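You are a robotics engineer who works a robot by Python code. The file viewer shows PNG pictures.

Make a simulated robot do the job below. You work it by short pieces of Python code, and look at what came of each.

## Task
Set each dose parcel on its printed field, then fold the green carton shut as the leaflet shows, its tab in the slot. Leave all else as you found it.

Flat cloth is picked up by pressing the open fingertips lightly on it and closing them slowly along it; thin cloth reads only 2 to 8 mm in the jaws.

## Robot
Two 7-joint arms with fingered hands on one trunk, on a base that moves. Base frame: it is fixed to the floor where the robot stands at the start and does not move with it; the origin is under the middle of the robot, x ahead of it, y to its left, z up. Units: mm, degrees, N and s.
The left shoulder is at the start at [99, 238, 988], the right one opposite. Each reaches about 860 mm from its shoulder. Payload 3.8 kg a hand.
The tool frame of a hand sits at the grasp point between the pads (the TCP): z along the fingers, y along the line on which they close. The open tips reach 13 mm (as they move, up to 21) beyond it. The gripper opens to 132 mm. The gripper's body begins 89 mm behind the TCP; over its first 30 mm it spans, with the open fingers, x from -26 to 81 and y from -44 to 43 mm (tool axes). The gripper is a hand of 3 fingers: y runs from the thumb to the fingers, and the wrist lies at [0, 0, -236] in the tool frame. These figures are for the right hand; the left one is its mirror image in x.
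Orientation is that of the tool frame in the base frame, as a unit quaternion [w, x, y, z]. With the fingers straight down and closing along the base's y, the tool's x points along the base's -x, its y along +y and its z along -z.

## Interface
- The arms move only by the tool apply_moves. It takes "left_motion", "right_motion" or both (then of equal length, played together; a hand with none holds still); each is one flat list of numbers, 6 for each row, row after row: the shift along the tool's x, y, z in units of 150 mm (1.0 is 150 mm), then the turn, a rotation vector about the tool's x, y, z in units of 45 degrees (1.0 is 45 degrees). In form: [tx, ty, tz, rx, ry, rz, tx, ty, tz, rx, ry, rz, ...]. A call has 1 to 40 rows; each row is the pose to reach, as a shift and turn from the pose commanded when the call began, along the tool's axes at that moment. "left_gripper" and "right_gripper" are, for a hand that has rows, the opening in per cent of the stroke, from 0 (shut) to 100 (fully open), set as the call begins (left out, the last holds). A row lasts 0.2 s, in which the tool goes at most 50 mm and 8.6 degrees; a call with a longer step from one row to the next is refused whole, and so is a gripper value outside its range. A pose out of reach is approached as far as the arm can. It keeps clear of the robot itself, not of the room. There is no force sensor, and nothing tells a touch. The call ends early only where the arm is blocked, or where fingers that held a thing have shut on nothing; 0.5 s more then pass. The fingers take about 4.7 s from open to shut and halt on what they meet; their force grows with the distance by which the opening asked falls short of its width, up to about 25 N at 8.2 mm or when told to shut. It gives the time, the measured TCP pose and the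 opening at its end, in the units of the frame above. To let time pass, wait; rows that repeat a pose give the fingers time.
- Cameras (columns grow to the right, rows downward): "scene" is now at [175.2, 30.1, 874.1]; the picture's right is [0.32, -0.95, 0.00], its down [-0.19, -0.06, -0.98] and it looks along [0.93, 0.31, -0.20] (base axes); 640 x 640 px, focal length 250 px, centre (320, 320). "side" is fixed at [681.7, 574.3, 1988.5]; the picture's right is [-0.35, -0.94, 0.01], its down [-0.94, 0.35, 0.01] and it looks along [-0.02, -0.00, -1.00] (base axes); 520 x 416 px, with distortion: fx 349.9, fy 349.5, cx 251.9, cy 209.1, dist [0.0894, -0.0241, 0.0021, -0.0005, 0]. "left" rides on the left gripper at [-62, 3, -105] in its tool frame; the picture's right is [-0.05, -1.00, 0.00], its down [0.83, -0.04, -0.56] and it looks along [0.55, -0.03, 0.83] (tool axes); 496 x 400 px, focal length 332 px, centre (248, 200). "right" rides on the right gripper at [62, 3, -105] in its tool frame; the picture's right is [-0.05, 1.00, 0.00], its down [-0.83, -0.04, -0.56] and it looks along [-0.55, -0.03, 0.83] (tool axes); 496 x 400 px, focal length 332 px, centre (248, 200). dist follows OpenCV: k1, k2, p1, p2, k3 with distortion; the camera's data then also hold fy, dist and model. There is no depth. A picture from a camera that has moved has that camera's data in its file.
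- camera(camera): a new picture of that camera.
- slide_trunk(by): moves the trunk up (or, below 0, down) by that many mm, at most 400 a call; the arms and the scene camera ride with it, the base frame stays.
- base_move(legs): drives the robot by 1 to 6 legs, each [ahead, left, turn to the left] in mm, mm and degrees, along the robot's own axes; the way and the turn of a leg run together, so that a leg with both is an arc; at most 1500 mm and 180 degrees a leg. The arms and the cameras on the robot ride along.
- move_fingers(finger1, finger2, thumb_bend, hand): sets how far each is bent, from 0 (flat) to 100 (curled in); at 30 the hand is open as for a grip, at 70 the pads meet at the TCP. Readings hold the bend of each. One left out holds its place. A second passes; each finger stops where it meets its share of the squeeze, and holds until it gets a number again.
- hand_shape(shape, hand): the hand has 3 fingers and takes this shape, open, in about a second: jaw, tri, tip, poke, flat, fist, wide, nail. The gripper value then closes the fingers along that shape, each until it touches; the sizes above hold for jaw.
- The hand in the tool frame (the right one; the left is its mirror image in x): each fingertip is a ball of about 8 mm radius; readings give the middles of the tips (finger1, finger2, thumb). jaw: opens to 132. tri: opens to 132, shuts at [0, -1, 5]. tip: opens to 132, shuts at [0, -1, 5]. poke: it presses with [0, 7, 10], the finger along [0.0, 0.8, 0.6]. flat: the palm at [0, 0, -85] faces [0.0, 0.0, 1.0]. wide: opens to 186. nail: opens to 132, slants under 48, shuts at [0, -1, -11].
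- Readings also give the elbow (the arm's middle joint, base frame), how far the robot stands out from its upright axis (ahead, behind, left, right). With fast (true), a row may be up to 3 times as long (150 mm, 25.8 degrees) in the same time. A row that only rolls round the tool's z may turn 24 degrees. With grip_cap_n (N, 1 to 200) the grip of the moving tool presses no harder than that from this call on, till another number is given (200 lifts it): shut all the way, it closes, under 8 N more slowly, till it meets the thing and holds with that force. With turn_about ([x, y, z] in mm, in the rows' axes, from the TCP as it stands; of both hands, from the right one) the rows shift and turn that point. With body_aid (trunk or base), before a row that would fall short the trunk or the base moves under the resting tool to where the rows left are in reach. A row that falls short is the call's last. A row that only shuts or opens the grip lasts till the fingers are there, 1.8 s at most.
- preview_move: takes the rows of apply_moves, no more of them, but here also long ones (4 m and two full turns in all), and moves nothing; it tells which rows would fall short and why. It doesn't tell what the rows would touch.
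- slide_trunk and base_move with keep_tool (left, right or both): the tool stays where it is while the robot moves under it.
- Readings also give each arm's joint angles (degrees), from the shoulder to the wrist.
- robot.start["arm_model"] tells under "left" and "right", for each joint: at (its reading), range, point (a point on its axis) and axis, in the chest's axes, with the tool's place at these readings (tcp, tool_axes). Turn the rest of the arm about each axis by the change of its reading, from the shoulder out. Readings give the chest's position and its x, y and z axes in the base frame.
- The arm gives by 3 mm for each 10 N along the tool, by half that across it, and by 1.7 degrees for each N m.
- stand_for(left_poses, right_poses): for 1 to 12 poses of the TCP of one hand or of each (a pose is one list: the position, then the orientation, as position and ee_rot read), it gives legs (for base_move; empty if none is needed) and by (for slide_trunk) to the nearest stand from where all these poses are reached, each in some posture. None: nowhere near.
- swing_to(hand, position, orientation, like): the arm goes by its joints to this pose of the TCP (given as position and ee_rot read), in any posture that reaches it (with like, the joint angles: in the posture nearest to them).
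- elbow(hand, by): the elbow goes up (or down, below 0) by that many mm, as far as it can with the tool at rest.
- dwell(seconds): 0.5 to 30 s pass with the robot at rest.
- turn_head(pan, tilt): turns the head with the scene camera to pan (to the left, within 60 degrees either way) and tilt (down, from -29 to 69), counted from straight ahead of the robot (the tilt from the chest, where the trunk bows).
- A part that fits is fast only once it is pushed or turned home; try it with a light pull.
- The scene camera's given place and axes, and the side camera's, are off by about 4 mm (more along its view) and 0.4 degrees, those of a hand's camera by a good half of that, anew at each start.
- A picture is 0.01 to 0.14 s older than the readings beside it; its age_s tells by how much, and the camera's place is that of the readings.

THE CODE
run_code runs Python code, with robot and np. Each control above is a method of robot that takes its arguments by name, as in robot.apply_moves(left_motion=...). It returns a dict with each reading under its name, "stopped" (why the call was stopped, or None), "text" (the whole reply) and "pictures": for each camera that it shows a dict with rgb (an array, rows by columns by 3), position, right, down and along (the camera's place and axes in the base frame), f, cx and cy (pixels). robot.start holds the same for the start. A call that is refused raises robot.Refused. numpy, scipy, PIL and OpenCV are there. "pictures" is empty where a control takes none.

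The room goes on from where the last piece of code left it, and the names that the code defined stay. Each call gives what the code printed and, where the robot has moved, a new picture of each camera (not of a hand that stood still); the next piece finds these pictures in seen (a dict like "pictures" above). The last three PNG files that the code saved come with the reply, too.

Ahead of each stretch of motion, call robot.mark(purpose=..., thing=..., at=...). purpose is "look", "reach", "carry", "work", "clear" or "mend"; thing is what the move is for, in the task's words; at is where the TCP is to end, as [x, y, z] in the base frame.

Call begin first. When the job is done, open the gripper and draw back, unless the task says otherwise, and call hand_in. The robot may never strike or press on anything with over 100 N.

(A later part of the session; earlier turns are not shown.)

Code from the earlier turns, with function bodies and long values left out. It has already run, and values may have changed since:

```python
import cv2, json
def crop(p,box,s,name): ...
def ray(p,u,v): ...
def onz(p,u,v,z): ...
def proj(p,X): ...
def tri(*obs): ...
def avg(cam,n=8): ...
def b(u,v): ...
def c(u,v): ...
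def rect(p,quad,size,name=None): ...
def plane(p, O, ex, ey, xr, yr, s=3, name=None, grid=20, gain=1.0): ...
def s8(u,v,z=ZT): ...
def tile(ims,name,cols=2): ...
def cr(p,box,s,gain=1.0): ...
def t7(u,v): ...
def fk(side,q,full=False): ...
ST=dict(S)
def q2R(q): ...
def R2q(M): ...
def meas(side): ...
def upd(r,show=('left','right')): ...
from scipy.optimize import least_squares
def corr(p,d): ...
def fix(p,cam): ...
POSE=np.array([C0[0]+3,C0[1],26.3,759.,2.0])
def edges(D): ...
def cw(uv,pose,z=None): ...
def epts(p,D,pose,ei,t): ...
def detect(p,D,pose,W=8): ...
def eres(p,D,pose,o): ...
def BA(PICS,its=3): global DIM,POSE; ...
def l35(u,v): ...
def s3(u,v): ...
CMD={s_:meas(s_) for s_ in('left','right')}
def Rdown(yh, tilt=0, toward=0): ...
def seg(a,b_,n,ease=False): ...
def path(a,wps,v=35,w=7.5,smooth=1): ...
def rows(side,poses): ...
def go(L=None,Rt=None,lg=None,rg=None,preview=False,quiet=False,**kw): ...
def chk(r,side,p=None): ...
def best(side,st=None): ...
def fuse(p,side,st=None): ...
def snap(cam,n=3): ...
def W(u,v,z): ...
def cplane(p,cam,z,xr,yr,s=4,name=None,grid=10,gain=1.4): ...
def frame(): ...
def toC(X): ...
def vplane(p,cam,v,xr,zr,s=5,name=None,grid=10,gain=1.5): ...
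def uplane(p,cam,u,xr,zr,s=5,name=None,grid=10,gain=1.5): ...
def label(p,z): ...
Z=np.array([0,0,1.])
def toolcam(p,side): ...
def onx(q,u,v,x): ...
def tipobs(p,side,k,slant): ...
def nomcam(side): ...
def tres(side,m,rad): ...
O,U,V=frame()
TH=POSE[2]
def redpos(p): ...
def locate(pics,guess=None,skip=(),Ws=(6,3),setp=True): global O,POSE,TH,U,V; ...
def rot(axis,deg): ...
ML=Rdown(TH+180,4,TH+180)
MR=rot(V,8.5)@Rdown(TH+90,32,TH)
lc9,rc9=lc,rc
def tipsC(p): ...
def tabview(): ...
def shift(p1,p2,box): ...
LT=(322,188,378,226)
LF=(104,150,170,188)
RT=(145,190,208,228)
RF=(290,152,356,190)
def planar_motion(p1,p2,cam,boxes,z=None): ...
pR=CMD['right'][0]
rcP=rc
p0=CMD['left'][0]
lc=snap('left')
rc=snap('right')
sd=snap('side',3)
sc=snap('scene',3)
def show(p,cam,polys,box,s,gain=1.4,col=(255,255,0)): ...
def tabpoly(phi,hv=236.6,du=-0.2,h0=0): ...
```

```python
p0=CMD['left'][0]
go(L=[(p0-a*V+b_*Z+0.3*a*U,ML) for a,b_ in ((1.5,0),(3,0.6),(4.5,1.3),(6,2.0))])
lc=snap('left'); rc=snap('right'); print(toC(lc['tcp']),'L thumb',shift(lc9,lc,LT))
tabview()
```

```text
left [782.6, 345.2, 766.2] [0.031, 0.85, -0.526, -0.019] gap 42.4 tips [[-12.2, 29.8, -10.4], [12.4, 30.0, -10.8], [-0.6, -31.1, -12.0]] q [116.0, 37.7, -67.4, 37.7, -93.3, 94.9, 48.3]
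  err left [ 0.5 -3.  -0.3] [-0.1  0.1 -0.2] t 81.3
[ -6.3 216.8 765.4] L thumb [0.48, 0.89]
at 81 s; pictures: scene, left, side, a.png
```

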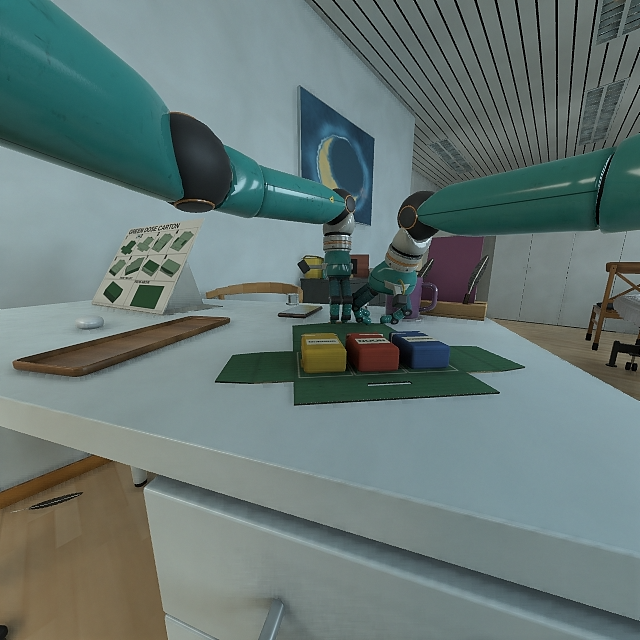

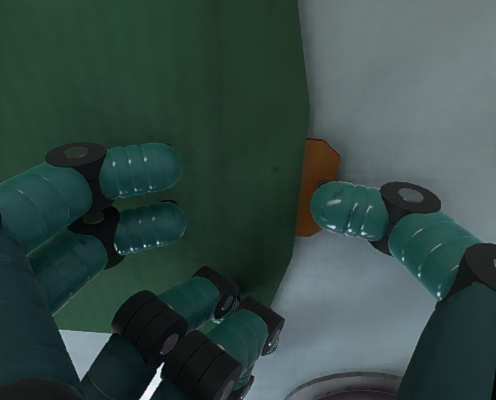

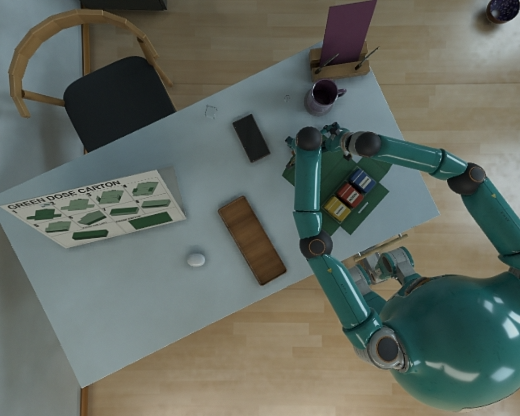

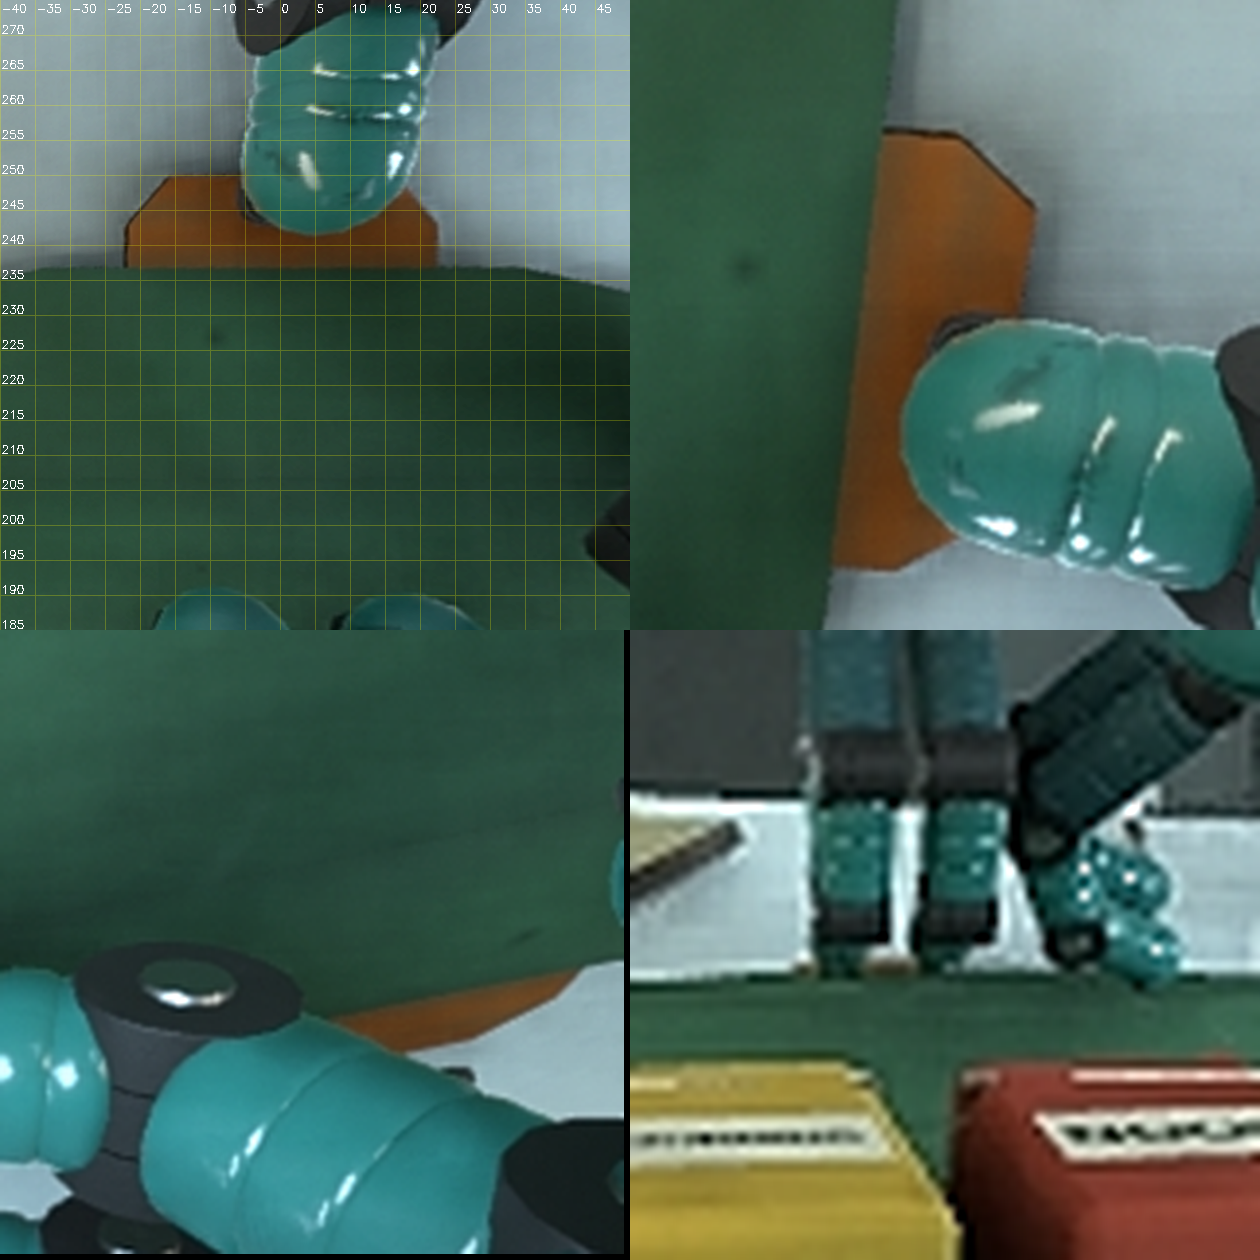

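```python
FT={'jaw':([0,45,73,131],np.array([[[44,-45],[27,-14],[8,5],[-46,-45],[-24,-14],[-9,4]],[[50.4,-49.2],[43.3,-17.5],[31,5],[-53.6,-48],[-37.8,-17.8],[-32,4]],[[53.2,-51.5],[52.1,-20.5],[44,5],[-58.6,-50.2],[-48.4,-18.8],[-46,4]],[[58,-52],[70,-21],[74,5],[-56,-49],[-69,-19],[-75,4]]])),
    'nail':([0,21,42,48,56,73,131],np.array([[[49,-48],[30,-19],[8,-11],[-50,-45],[-28,-18],[-9,-11.6]],[[54,-51],[39.1,-21.5],[19,-11],[-55.2,-47.8],[-38.1,-19.3],[-19,-11.6]],[[59,-54],[47.8,-24.4],[30,-10.5],[-58.7,-50.2],[-49.6,-19.7],[-31,-11.7]],[[60,-54],[50,-24.4],[33,-10.5],[-60,-50.2],[-52,-19.7],[-34,-11.7]],[[52,-50],[47,-19],[36,5],[-56,-49],[-42,-18],[-37,4]],[[53.2,-51.5],[52.1,-20.5],[44,5],[-58.6,-50.2],[-48.4,-18.8],[-46,4]],[[58,-52],[70,-21],[74,5],[-56,-49],[-69,-19],[-75,4]]]))}
def spheres(side,pose,gap,shape='nail'):
    g,T=FT[shape]; J=np.array([[np.interp(gap,g,T[:,i,j]) for j in range(2)] for i in range(6)]); out=[];nm=[]
    for name,x,ch,rs in(('f1',11.8,[(27.5,-92),*J[:3]],(11,11.5,10,7.7)),('f2',-11.8,[(27.5,-92),*J[:3]],(11,11.5,10,7.7)),('th',0,[(-29,-91),*J[3:]],(12,12.5,11,8.5))):
        for i in range(3):
            for t in np.linspace(0,1,6)[1:]:
                y,z=np.array(ch[i])*(1-t)+np.array(ch[i+1])*t; out.append([x,y,z,(rs[i+1] if t==1 else min(rs[i],rs[i+1]+1)-1)]); nm.append(name+'ppmmdd'[2*i]+('T' if t==1 else ''))
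    for z in(-112,-130):
        for y in(-18,0,18): out.append([0,y,z,28]); nm.append('palm')
    for z,r_ in((-155,30),(-180,30),(-205,30),(-236,45)): out.append([0,0,z,r_]); nm.append('wrist')
    out+=[[68,3,-112,16],[50,3,-128,12]]; nm+=['cam','cam']
    out=np.array(out,float)
    if side=='left': out[:,0]*=-1
    out[:,:3]=out[:,:3]@pose[1].T+pose[0]; return out,nm
def gaps(side,pct,n):
    g0=ST[side+'_finger_gap']; g1=g0 if pct is None else pct*1.32
    return [g0+np.clip(g1-g0,-5.6*(i+.5),5.6*(i+.5)) for i in range(n)]
def handclear(L,Rt,lg=None,rg=None):
    L=L or [CMD['left']]; Rt=Rt or [CMD['right']]; n=max(len(L),len(Rt)); o=[]; gl=gaps('left',lg,n); gr=gaps('right',rg,n)
    for i in range(n):
        a,na=spheres('left',L[min(i,len(L)-1)],gl[i],ST['left_shape']); b_,nb=spheres('right',Rt[min(i,len(Rt)-1)],gr[i],ST['right_shape'])
        d=np.linalg.norm(a[:,None,:3]-b_[None,:,:3],axis=2)-a[:,None,3]-b_[None,:,3]; j,k=np.unravel_index(d.argmin(),d.shape)
        o.append('%d:%.0f(%s/%s) z%.0f,%.0f'%(i,d.min(),na[j],nb[k],(a[:,2]-a[:,3]).min()-759,(b_[:,2]-b_[:,3]).min()-759))
    print(' '.join(o))
def at(M,tool_pt,X): return (np.array(X)-M@np.array(tool_pt,float),M)
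MH=Rdown(TH+136,25,TH+46); MH=rot(np.cross(MH[:,1],Z),2.2)@MH
hold=at(MH,[0,-69.5,4],W(82,215,759.5+8.5-5))
print('holder tips',toC(hold[0]+np.array([[12,68.5,5],[-12,68.5,5],[0,-69.5,4]])@MH.T))
pR=CMD['right'][0]
pr=path(CMD['right'],[(pR+18*Z+8*U-4*V,MR,8),(hold[0]+28*Z+22*U-18*V,MH,5),(hold[0]+14*Z,MH,8),(hold[0],MH,5)])
ML=Rdown(TH+180,5,TH+180); NAIL=np.array([0,-25.6,-1.9]); ZD=757.3
pl=path(CMD['left'],[(*at(ML,NAIL,W(-4,253.5,ZD+8)),4),(*at(ML,NAIL,W(-4,253.5,ZD+1)),3)])
pl=[CMD['left']]*(len(pr)-len(pl))+pl
handclear(pl,pr,rg=92); go(L=pl,Rt=pr,preview=True)
```

```text
holder tips [[ -6.4 108.4 762.3]
 [-21.8 123.8 772.5]
 [ 82.  215.  763. ]]
0:12(f2m/f1pT) z8,4 1:14(f2m/f1pT) z8,10 2:12(f2p/f1pT) z8,14 3:9(f2p/f1pT) z8,16 4:6(f2pT/f1pT) z8,17 5:9(f2pT/f1pT) z8,12 6:12(f2p/f2pT) z8,7 7:11(f2p/f2pT) z8,8 8:10(f2p/f2m) z8,9 9:5(f2m/f2mT) z8,10 10:1(f2m/f2mT) z8,11 11:-1(f2mT/f2dT) z8,13 12:-2(f2mT/f2dT) z8,14 13:0(f2m/f2dT) z8,15 14:6(f2m/f2dT) z8,17 15:13(f2m/f2dT) z8,18 16:21(f2pT/f2mT) z8,19 17:28(f2pT/f2mT) z8,21 18:35(f2pT/f2mT) z8,22 19:39(f2pT/f2mT) z8,22 20:37(f2pT/f2mT) z8,20 21:36(f2pT/f2m) z8,16 22:36(f2pT/f2m) z8,13 23:36(f2pT/f2pT) z7,9 24:35(f2pT/f2pT) z5,5 25:35(f2pT/f2pT) z2,0 26:35(f2pT/f2pT) z0,-5
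27 rows: every row is in reach
left fingertips at the last pose, as now bent (base frame): [[763.0, 345.0, 771.0], [774.0, 324.0, 772.0], [822.0, 363.0, 767.0]]
right fingertips at the last pose, as now bent (base frame): [[734.0, 274.0, 774.0], [740.0, 295.0, 784.0], [774.0, 274.0, 778.0]]
at 81 s; pictures: scene, side
```

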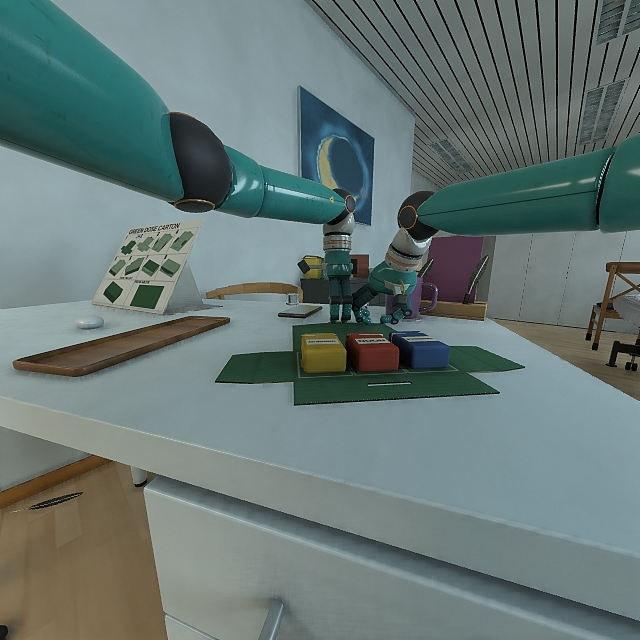

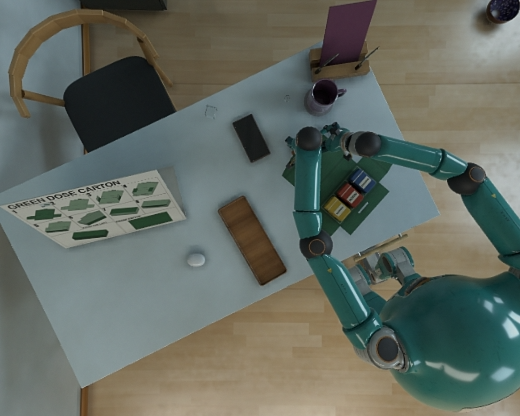

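```python
pr=path(CMD['right'],[(pR+22*Z+8*U-4*V,MR,11),(hold[0]+34*Z+22*U-10*V,MH,9),(hold[0]+12*Z,MH,4),(hold[0],MH,4)])
pl=path(CMD['left'],[(*at(ML,NAIL,W(-4,254,ZD+8)),3),(*at(ML,NAIL,W(-4,254,ZD-2.5)),3)])
pl=[CMD['left']]*(len(pr)-len(pl))+pl
handclear(pl,pr,rg=92)
robot.mark(purpose='mend',thing='carton tab',at=list(pl[-1][0]))
go(L=pl,Rt=pr,rg=92)
lc=snap('left'); rc=snap('right'); print(toC(lc['tcp']),'nail',toC(lc['tcp']+lc['M']@NAIL),'L thumb',shift(lc9,lc,LT),'L finger',shift(lc9,lc,LF),tipsC(rc))
tabview()
```

```text
0:12(f2m/f1pT) z8,6 1:14(f2p/f1pT) z8,12 2:11(f2p/f1pT) z8,18 3:8(f2p/f1pT) z8,22 4:5(f2p/f2pT) z8,25 5:8(f2p/f2pT) z8,20 6:9(f2pT/f2m) z8,17 7:4(f2pT/f2mT) z8,19 8:3(f2pT/f2mT) z8,22 9:6(f2m/f2dT) z8,24 10:13(f2m/f2dT) z8,27 11:21(f2pT/f2dT) z8,28 12:23(f2pT/f2d) z8,27 13:25(f2pT/f2d) z8,24 14:26(f2pT/f2mT) z8,22 15:26(f2pT/f2mT) z8,20 16:29(f2pT/f2m) z8,17 17:32(f2pT/f2m) z8,15 18:35(f2pT/f2m) z7,12 19:37(f2pT/f2m) z6,10 20:37(f2pT/f2pT) z4,7 21:36(f2pT/f2pT) z2,3 22:36(f2pT/f2pT) z-1,-1 23:36(f2pT/f2pT) z-3,-5
left [795.2, 348.3, 756.9] [0.037, 0.858, -0.511, -0.02] gap 42.7 tips [[-12.2, 29.8, -10.4], [12.4, 30.0, -10.8], [0.0, -29.8, -12.7]] q [118.5, 29.4, -68.2, 18.5, -93.7, 93.8, 39.8]
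right [757.4, 284.8, 776.0] [0.166, -0.588, 0.778, 0.147] gap 121.9 tips [[11.5, 68.6, 5.5], [-12.1, 68.3, 6.2], [0.1, -70.5, 3.8]] q [114.8, 23.7, -62.0, 51.1, 87.4, -72.0, -111.3]
  err left [ 1.6 -1.1  1.8] [-0.1 -0.3 -0.2] t 86.7
  err right [1.6 0.5 6.7] [ 0.5 -0.4 -0.1] t 86.7
[ -2.1 229.3 756.6] nail [ -2.  255.  756.4] L thumb [0.24, 1.9] L finger [0.05, -0.32] [[ -7.2 109.5 767.5]
 [-22.3 124.9 777. ]
 [ 82.8 216.2 769.3]]
at 87 s; pictures: scene, right, left, side, a.png
```

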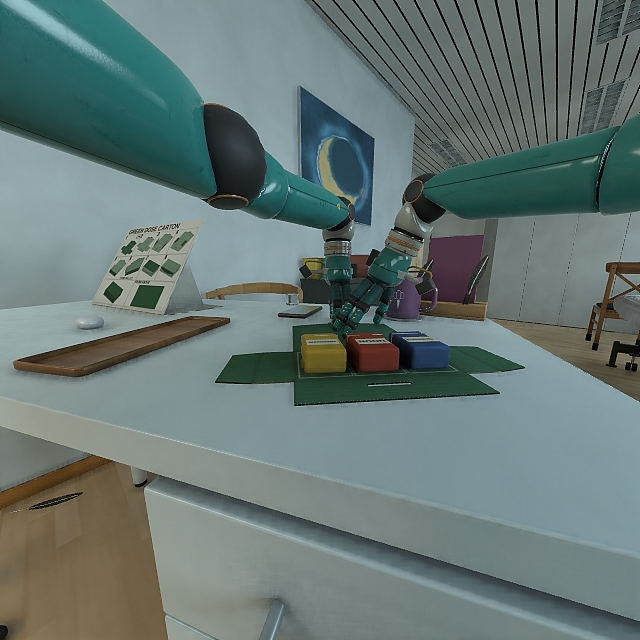

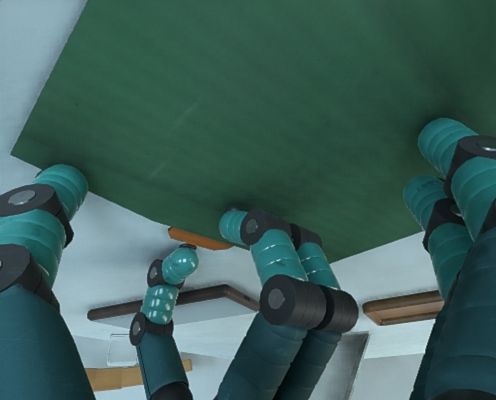

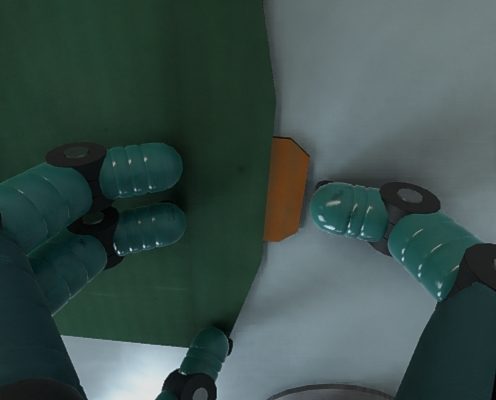

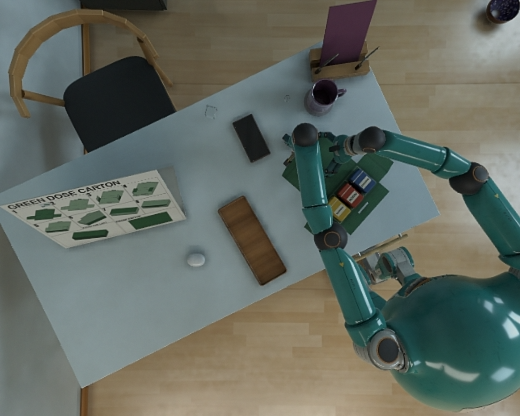

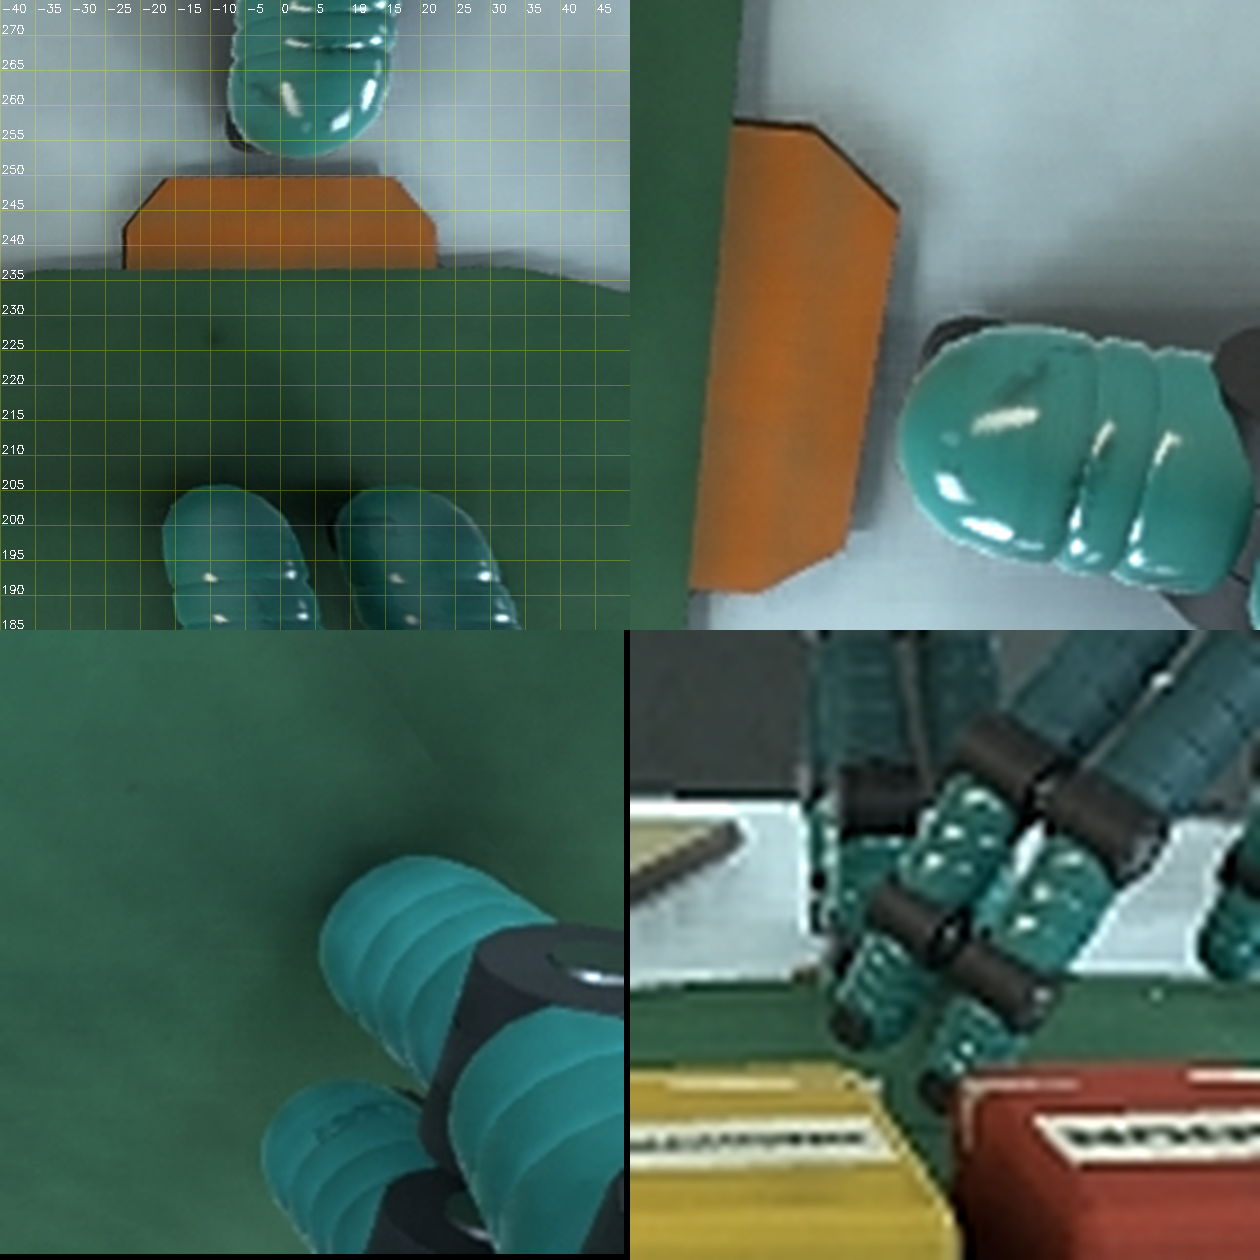

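```python
def tabview():
    tile([cplane(lc,'left',POSE[3],(-40,50),(185,275),7,grid=5),cr(lc,(250,110,390,250),4.5,1.6),cr(rc,(150,205,240,295),7,1.2),cr(snap('scene',2),(200,280,540,420),1.85,1.3)],'a.png')
robot.mark(purpose='work',thing='carton tab',at=list(at(ML,NAIL,W(-4,234,ZD+9))[0]))
rcP=rc
go(L=[at(ML,NAIL,W(-4,v_,ZD-3.5)) for v_ in (252,249.5,247,245)])
lc=snap('left'); rc=snap('right'); print('nail',toC(lc['tcp']+lc['M']@NAIL),'L thumb',shift(lc9,lc,LT),'L finger',shift(lc9,lc,LF),'card',shift(rcP,rc,(12,135,50,162)))
tabview()
```

```text
left [789.0, 345.4, 758.7] [0.033, 0.858, -0.512, -0.017] gap 46.2 tips [[-12.2, 29.8, -10.4], [12.4, 30.0, -10.8], [-0.1, -32.2, -11.1]] q [116.4, 34.8, -67.6, 31.6, -93.5, 94.0, 46.9]
  err left [3.3 0.3 4.6] [ 0.1 -0.8 -0.3] t 88.0
nail [ -1.8 247.5 758.3] L thumb [6.83, -1.03] L finger [0.07, -0.3] card [1.17, -0.38]
at 88 s; pictures: scene, left, side, a.png
```

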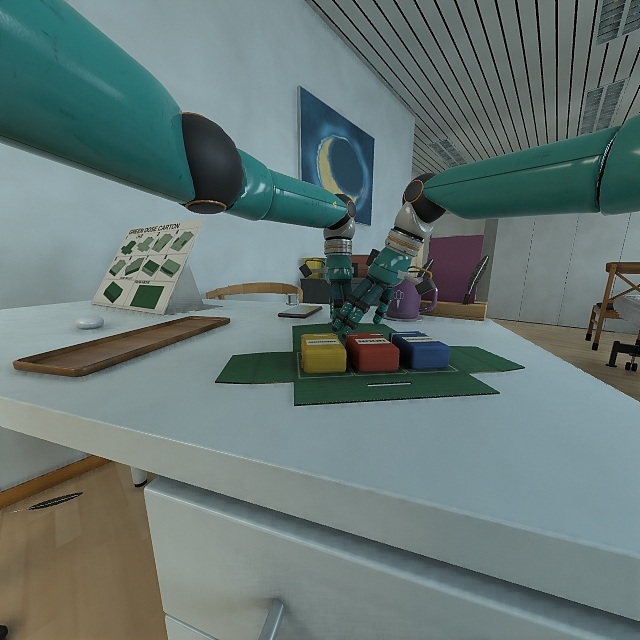

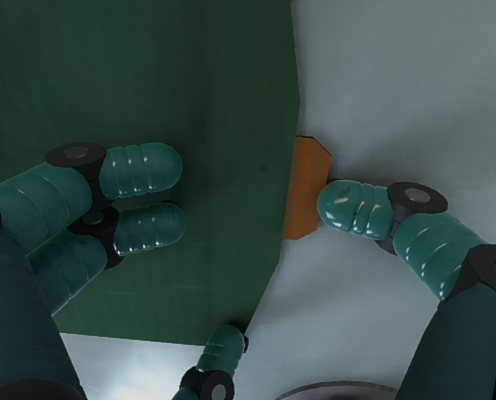

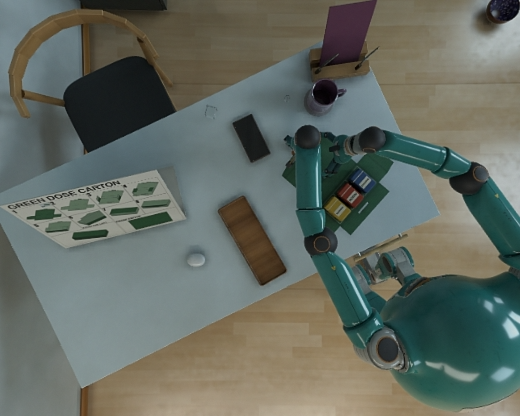

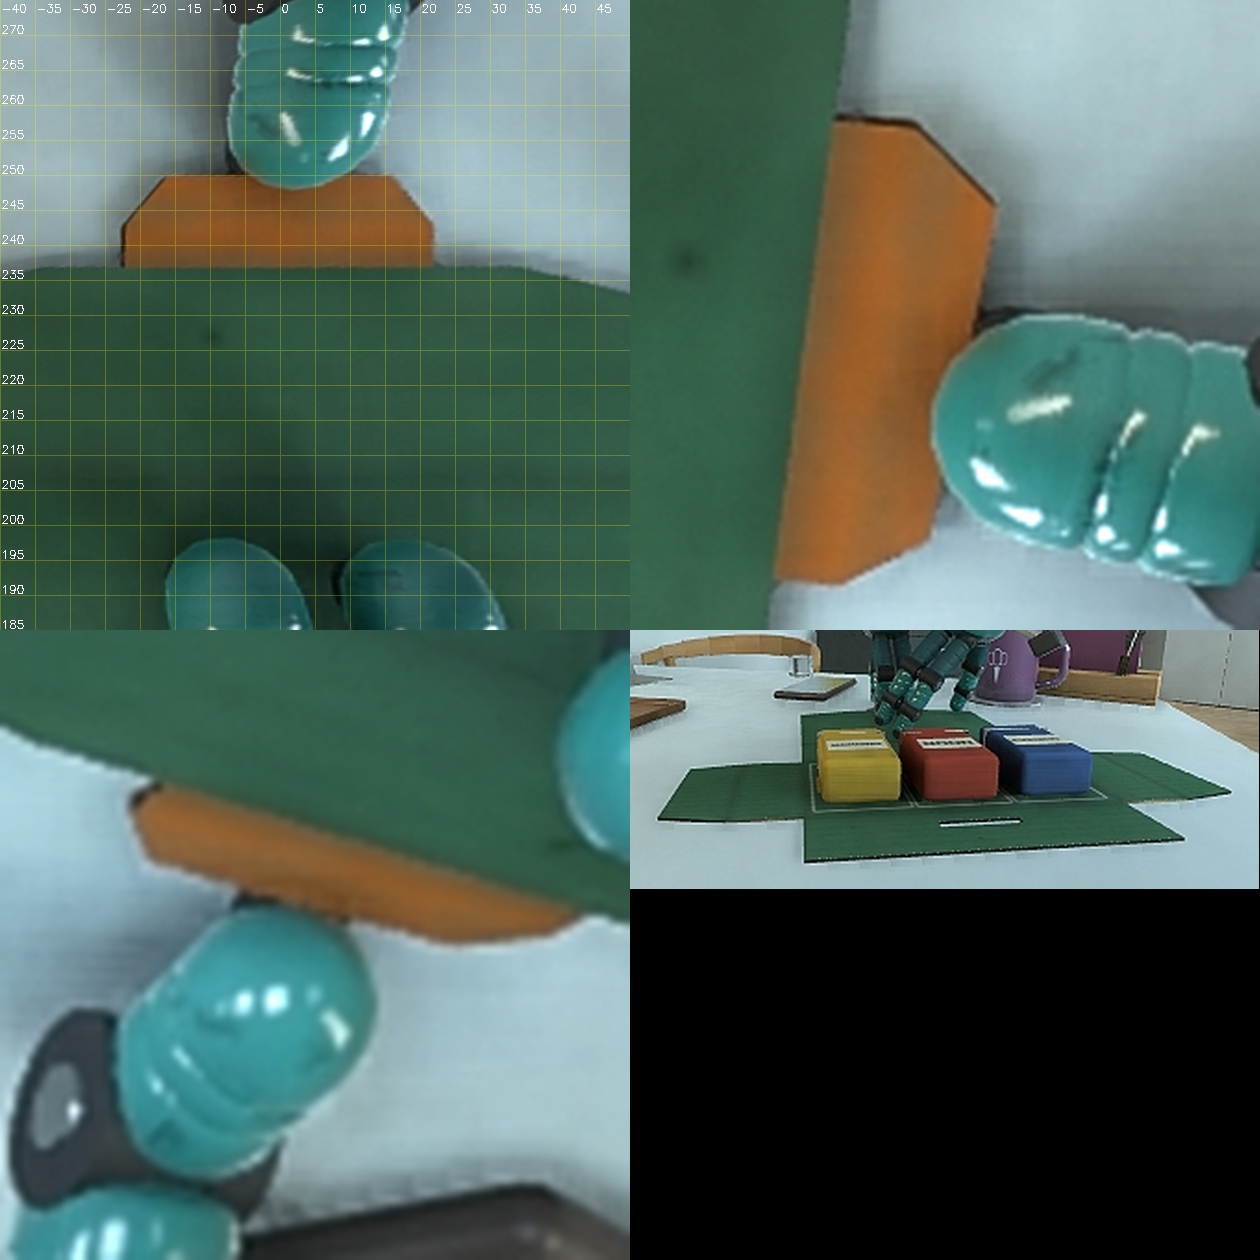

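```python
def arcpt(phi,L=13.3,k=1.15):
    c_,s_=np.cos(np.radians(phi)),np.sin(np.radians(phi)); return L*c_-k*(5*c_-1.8*s_),L*s_-k*(-1.8*c_+5.5*s_)+1.3
pl=[at(ML,NAIL,W(-4,244.4,ZD+0.5))]+[at(ML,NAIL,W(-4,236.6+arcpt(f_)[0],ZD+arcpt(f_)[1])) for f_ in (2,25,48,66)]
go(L=pl)
lc=snap('left',1); rc=snap('right',1); print('nail',toC(lc['tcp']+lc['M']@NAIL),'L thumb',shift(lc9,lc,LT),'card',shift(rcP,rc,(12,135,50,162)))
tabview()
```

```text
left [784.3, 343.9, 766.6] [0.037, 0.859, -0.511, -0.021] gap 42.9 tips [[-12.2, 29.8, -10.4], [12.4, 30.0, -10.8], [-0.8, -27.2, -14.1]] q [116.6, 36.2, -67.4, 34.2, -93.0, 95.3, 48.6]
  err left [1.7 0.4 0.4] [-0.  -0.2 -0.1] t 89.5
nail [ -3.8 243.  766.1] L thumb [-3.55, 2.93] card [4.21, -1.0]
at 90 s; pictures: scene, left, side, a.png
```

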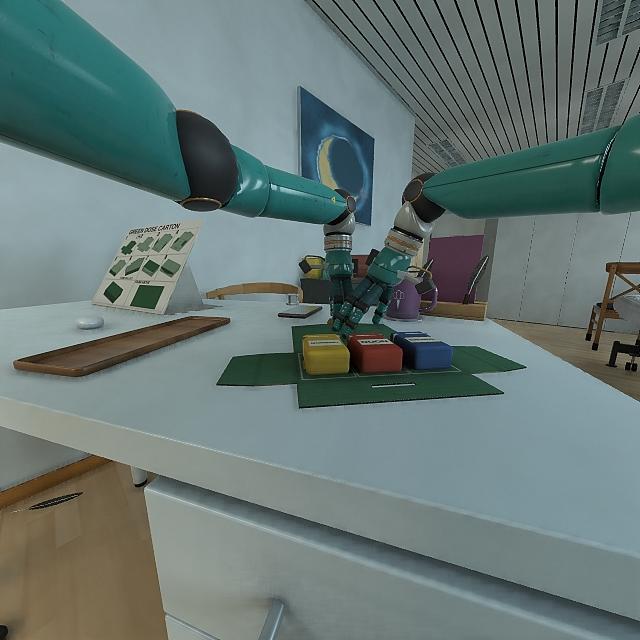

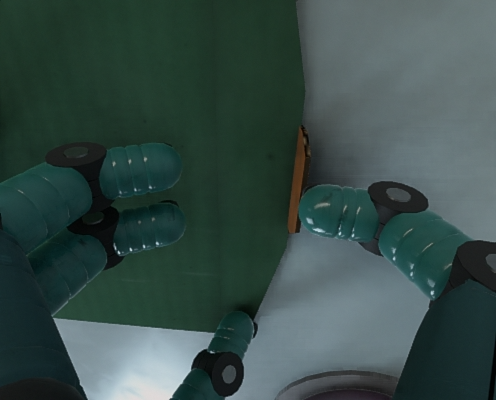

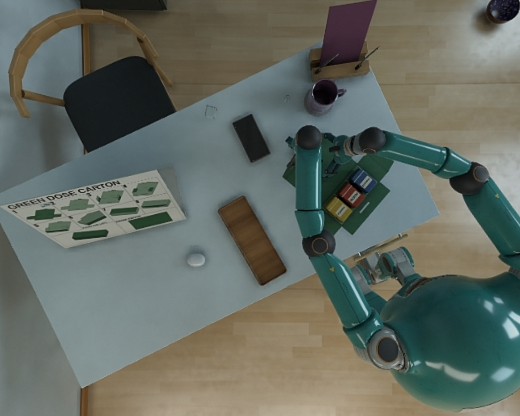

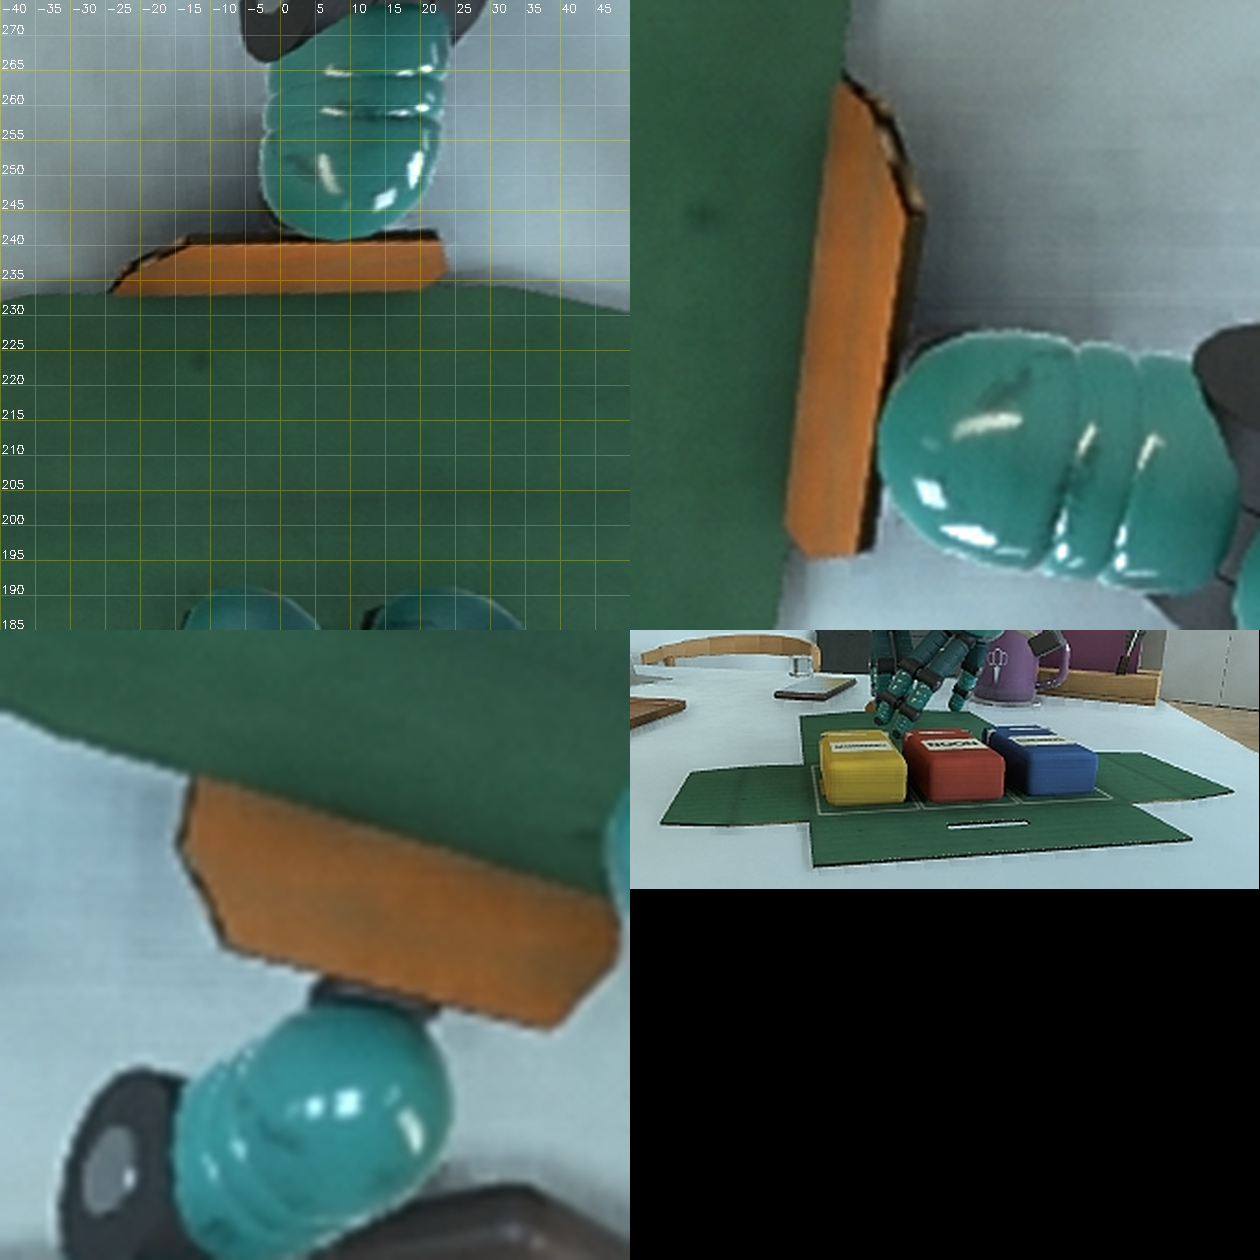

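```python
def tabfit(p,cam='left'):
    # fit the orange face: shift u, hinge v, hinge height, angle
    q=fix(p,cam); im=p['rgb'].astype(float); m=np.clip((im[...,0]-im[...,1])/(0.30*im[...,0]+8),0,1)*(im[...,0]>55)*(im[...,1]>1.3*im[...,2])
    cn=max(cv2.findContours((cv2.resize(m,None,fx=4,fy=4)>0.5).astype(np.uint8),cv2.RETR_EXTERNAL,cv2.CHAIN_APPROX_NONE)[0],key=cv2.contourArea)[::4,0]; cn=(cn+.5)/4
    def f(x):
        pl=np.array(tabpoly(x[2],x[1],x[0],x[3])); xx=proj(q,O+pl[:,:1]*U+(pl[:,1:2]+x[4]*0.01745*pl[:,:1])*V+(pl[:,2:3]+POSE[3])*Z); a=xx; b_=np.roll(xx,-1,0); d=b_-a
        t=np.clip(((cn[:,None]-a)*d).sum(2)/(d*d).sum(1),0,1); return np.r_[np.linalg.norm(cn[:,None]-a-t[...,None]*d,axis=2).min(1),x[3]*3]
    s=min((least_squares(f,[0,236,a,0,0],loss='soft_l1',f_scale=0.5) for a in (20,60,85,115)),key=lambda s:s.cost); return s.x,round(float(np.median(s.fun)),2)
print(tabfit(lc),tabfit(rc,'right'))
p0=CMD['left'][0]
go(L=[(p0+1*V+4*Z,ML),(p0+5*V+4.5*Z,ML),(p0+8*V+1*Z,ML)])
lc=snap('left',2); rc=snap('right',2); sd=snap('side',2); sc=snap('scene',2); locate([('side',sd),('scene',sc),('left',lc)],POSE+[-2,-3,0.8,0,0])
print('nail',toC(lc['tcp']+lc['M']@NAIL),'L thumb',shift(lc9,lc,LT)); print(tabfit(lc),tabfit(rc,'right'))
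tabview()
```

```text
(array([ -0. , 233.8,  66.6,  -3.7,   0.9]), 0.19) (array([ -8.1, 242.7,  89.8,  -4.4,   1.3]), 0.29)
left [787.2, 345.4, 766.2] [0.039, 0.858, -0.512, -0.023] gap 42.5 tips [[-12.2, 29.8, -10.4], [12.4, 30.0, -10.8], [0.8, -31.0, -11.4]] q [117.5, 33.8, -67.7, 28.4, -93.1, 95.3, 45.1]
  err left [-2.5 -1.9 -1. ] [-0.1  0.2 -0.3] t 90.9
pose [593.94, 233.6, 29.73] n [99, 190, 33] rms 0.17
nail [ -0.7 249.7 764.9] L thumb [0.29, -0.45]
(array([  1.4, 236.5,  41.5,  -3.3,   0. ]), 0.22) (array([ -3.5, 240.8,  28.4,  -2.1,  -1.5]), 0.47)
at 91 s; pictures: scene, left, side, a.png
```

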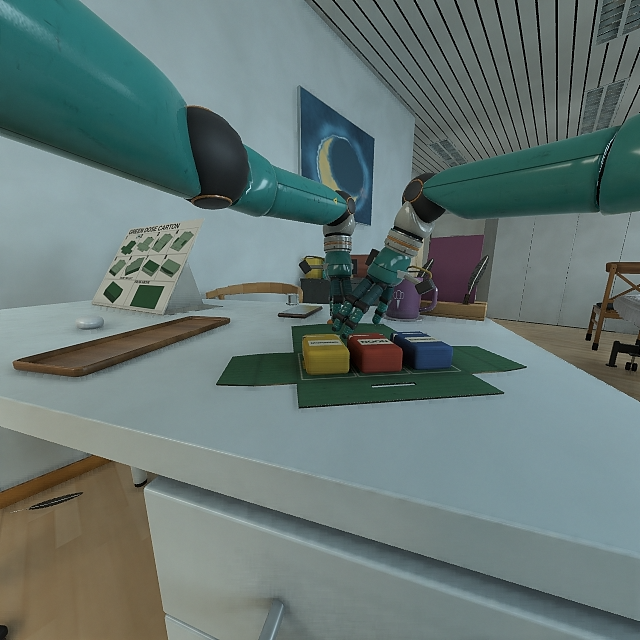

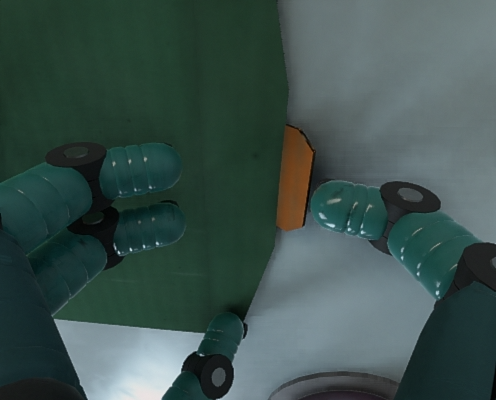

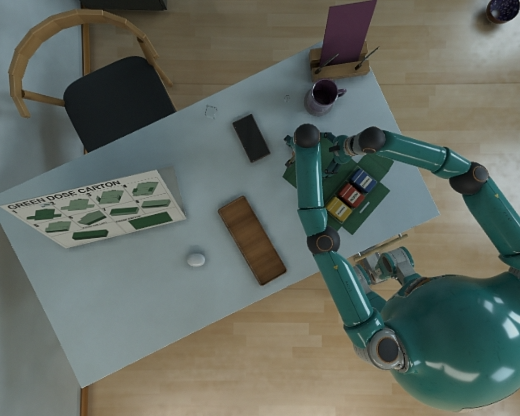

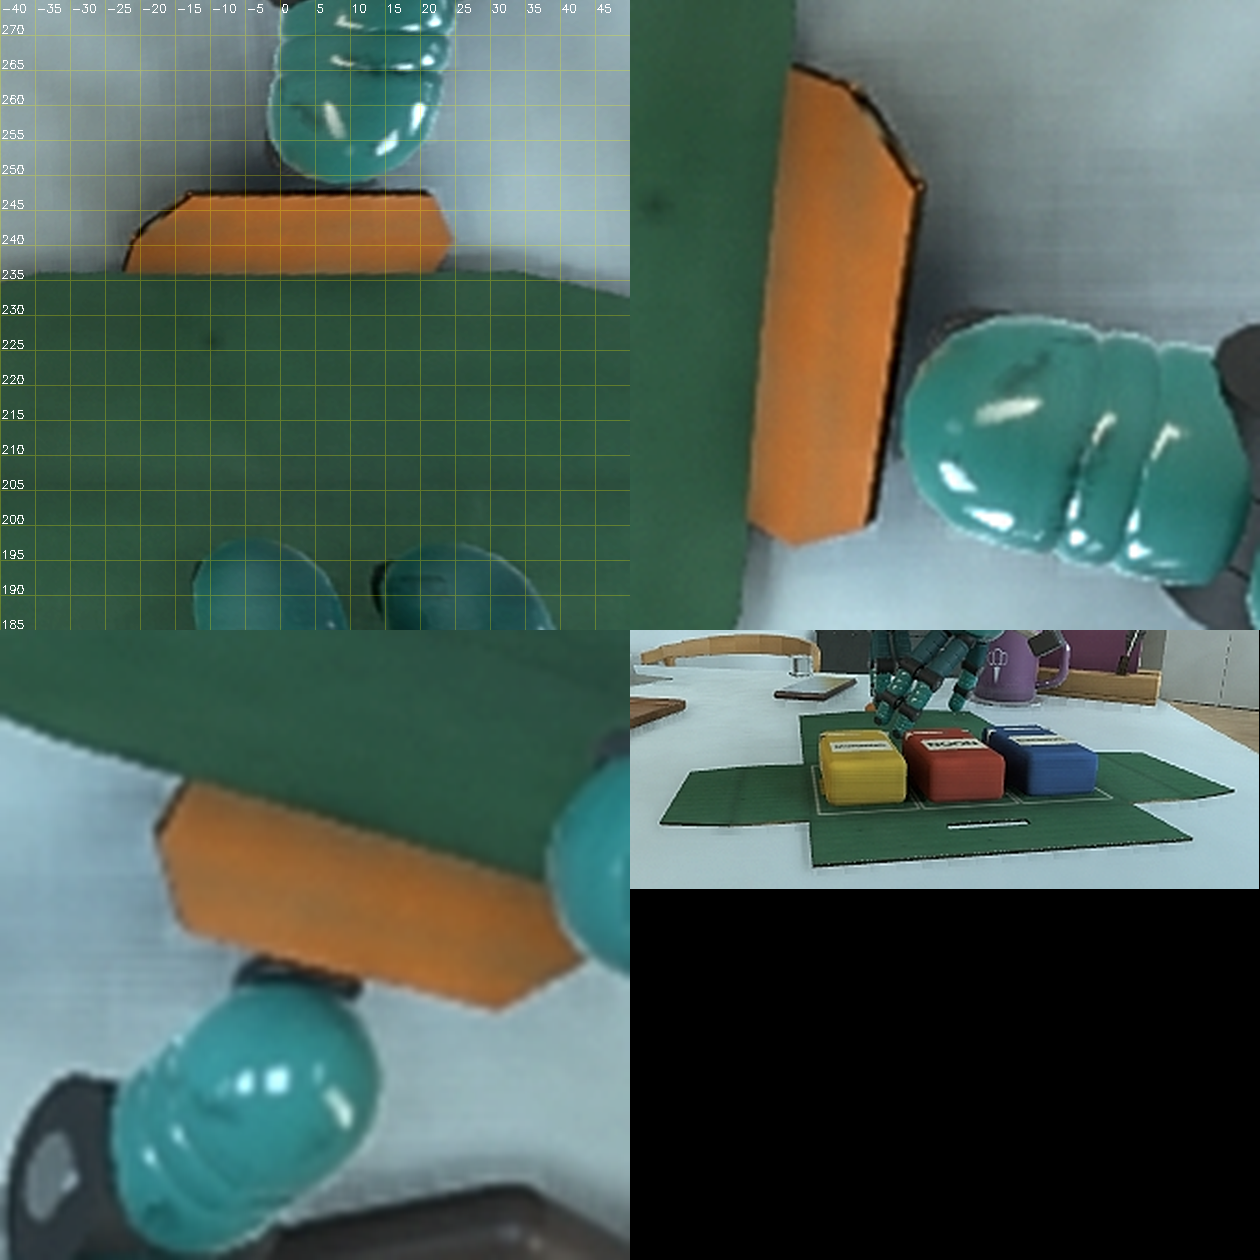

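```python
print('cmd nail',toC(CMD['left'][0]+ML@NAIL))
ML=Rdown(TH+180,5,TH+180)
go(L=[at(ML,NAIL,W(-1,v_,ZD+h_)) for v_,h_ in ((250,5.3),(246.5,5.3),(243.5,6.2),(241,7.8),(238,8.8),(235.5,9),(233,8.7))])
lc=snap('left',2); rc=snap('right',2)
print('nail',toC(lc['tcp']+lc['M']@NAIL),'L thumb',shift(lc9,lc,LT))
tabview()
try: print(tabfit(lc))
except Exception as e: print(e)
```

```text
cmd nail [ -1.2 252.  766.8]
left [773.3, 336.3, 765.3] [0.039, 0.862, -0.505, -0.022] gap 42.6 tips [[-12.2, 29.8, -10.4], [12.4, 30.0, -10.8], [0.8, -31.0, -11.4]] q [115.4, 38.6, -66.9, 41.3, -92.4, 95.4, 53.7]
  err left [-0.2 -1.  -1. ] [-0.1  0.1 -0.5] t 92.8
nail [  0.3 232.8 765.1] L thumb [0.47, -0.29]
(array([  0. , 219.2,  20.1,  -0. ,   3.6]), 0.0)
at 93 s; pictures: scene, left, side, a.png
```

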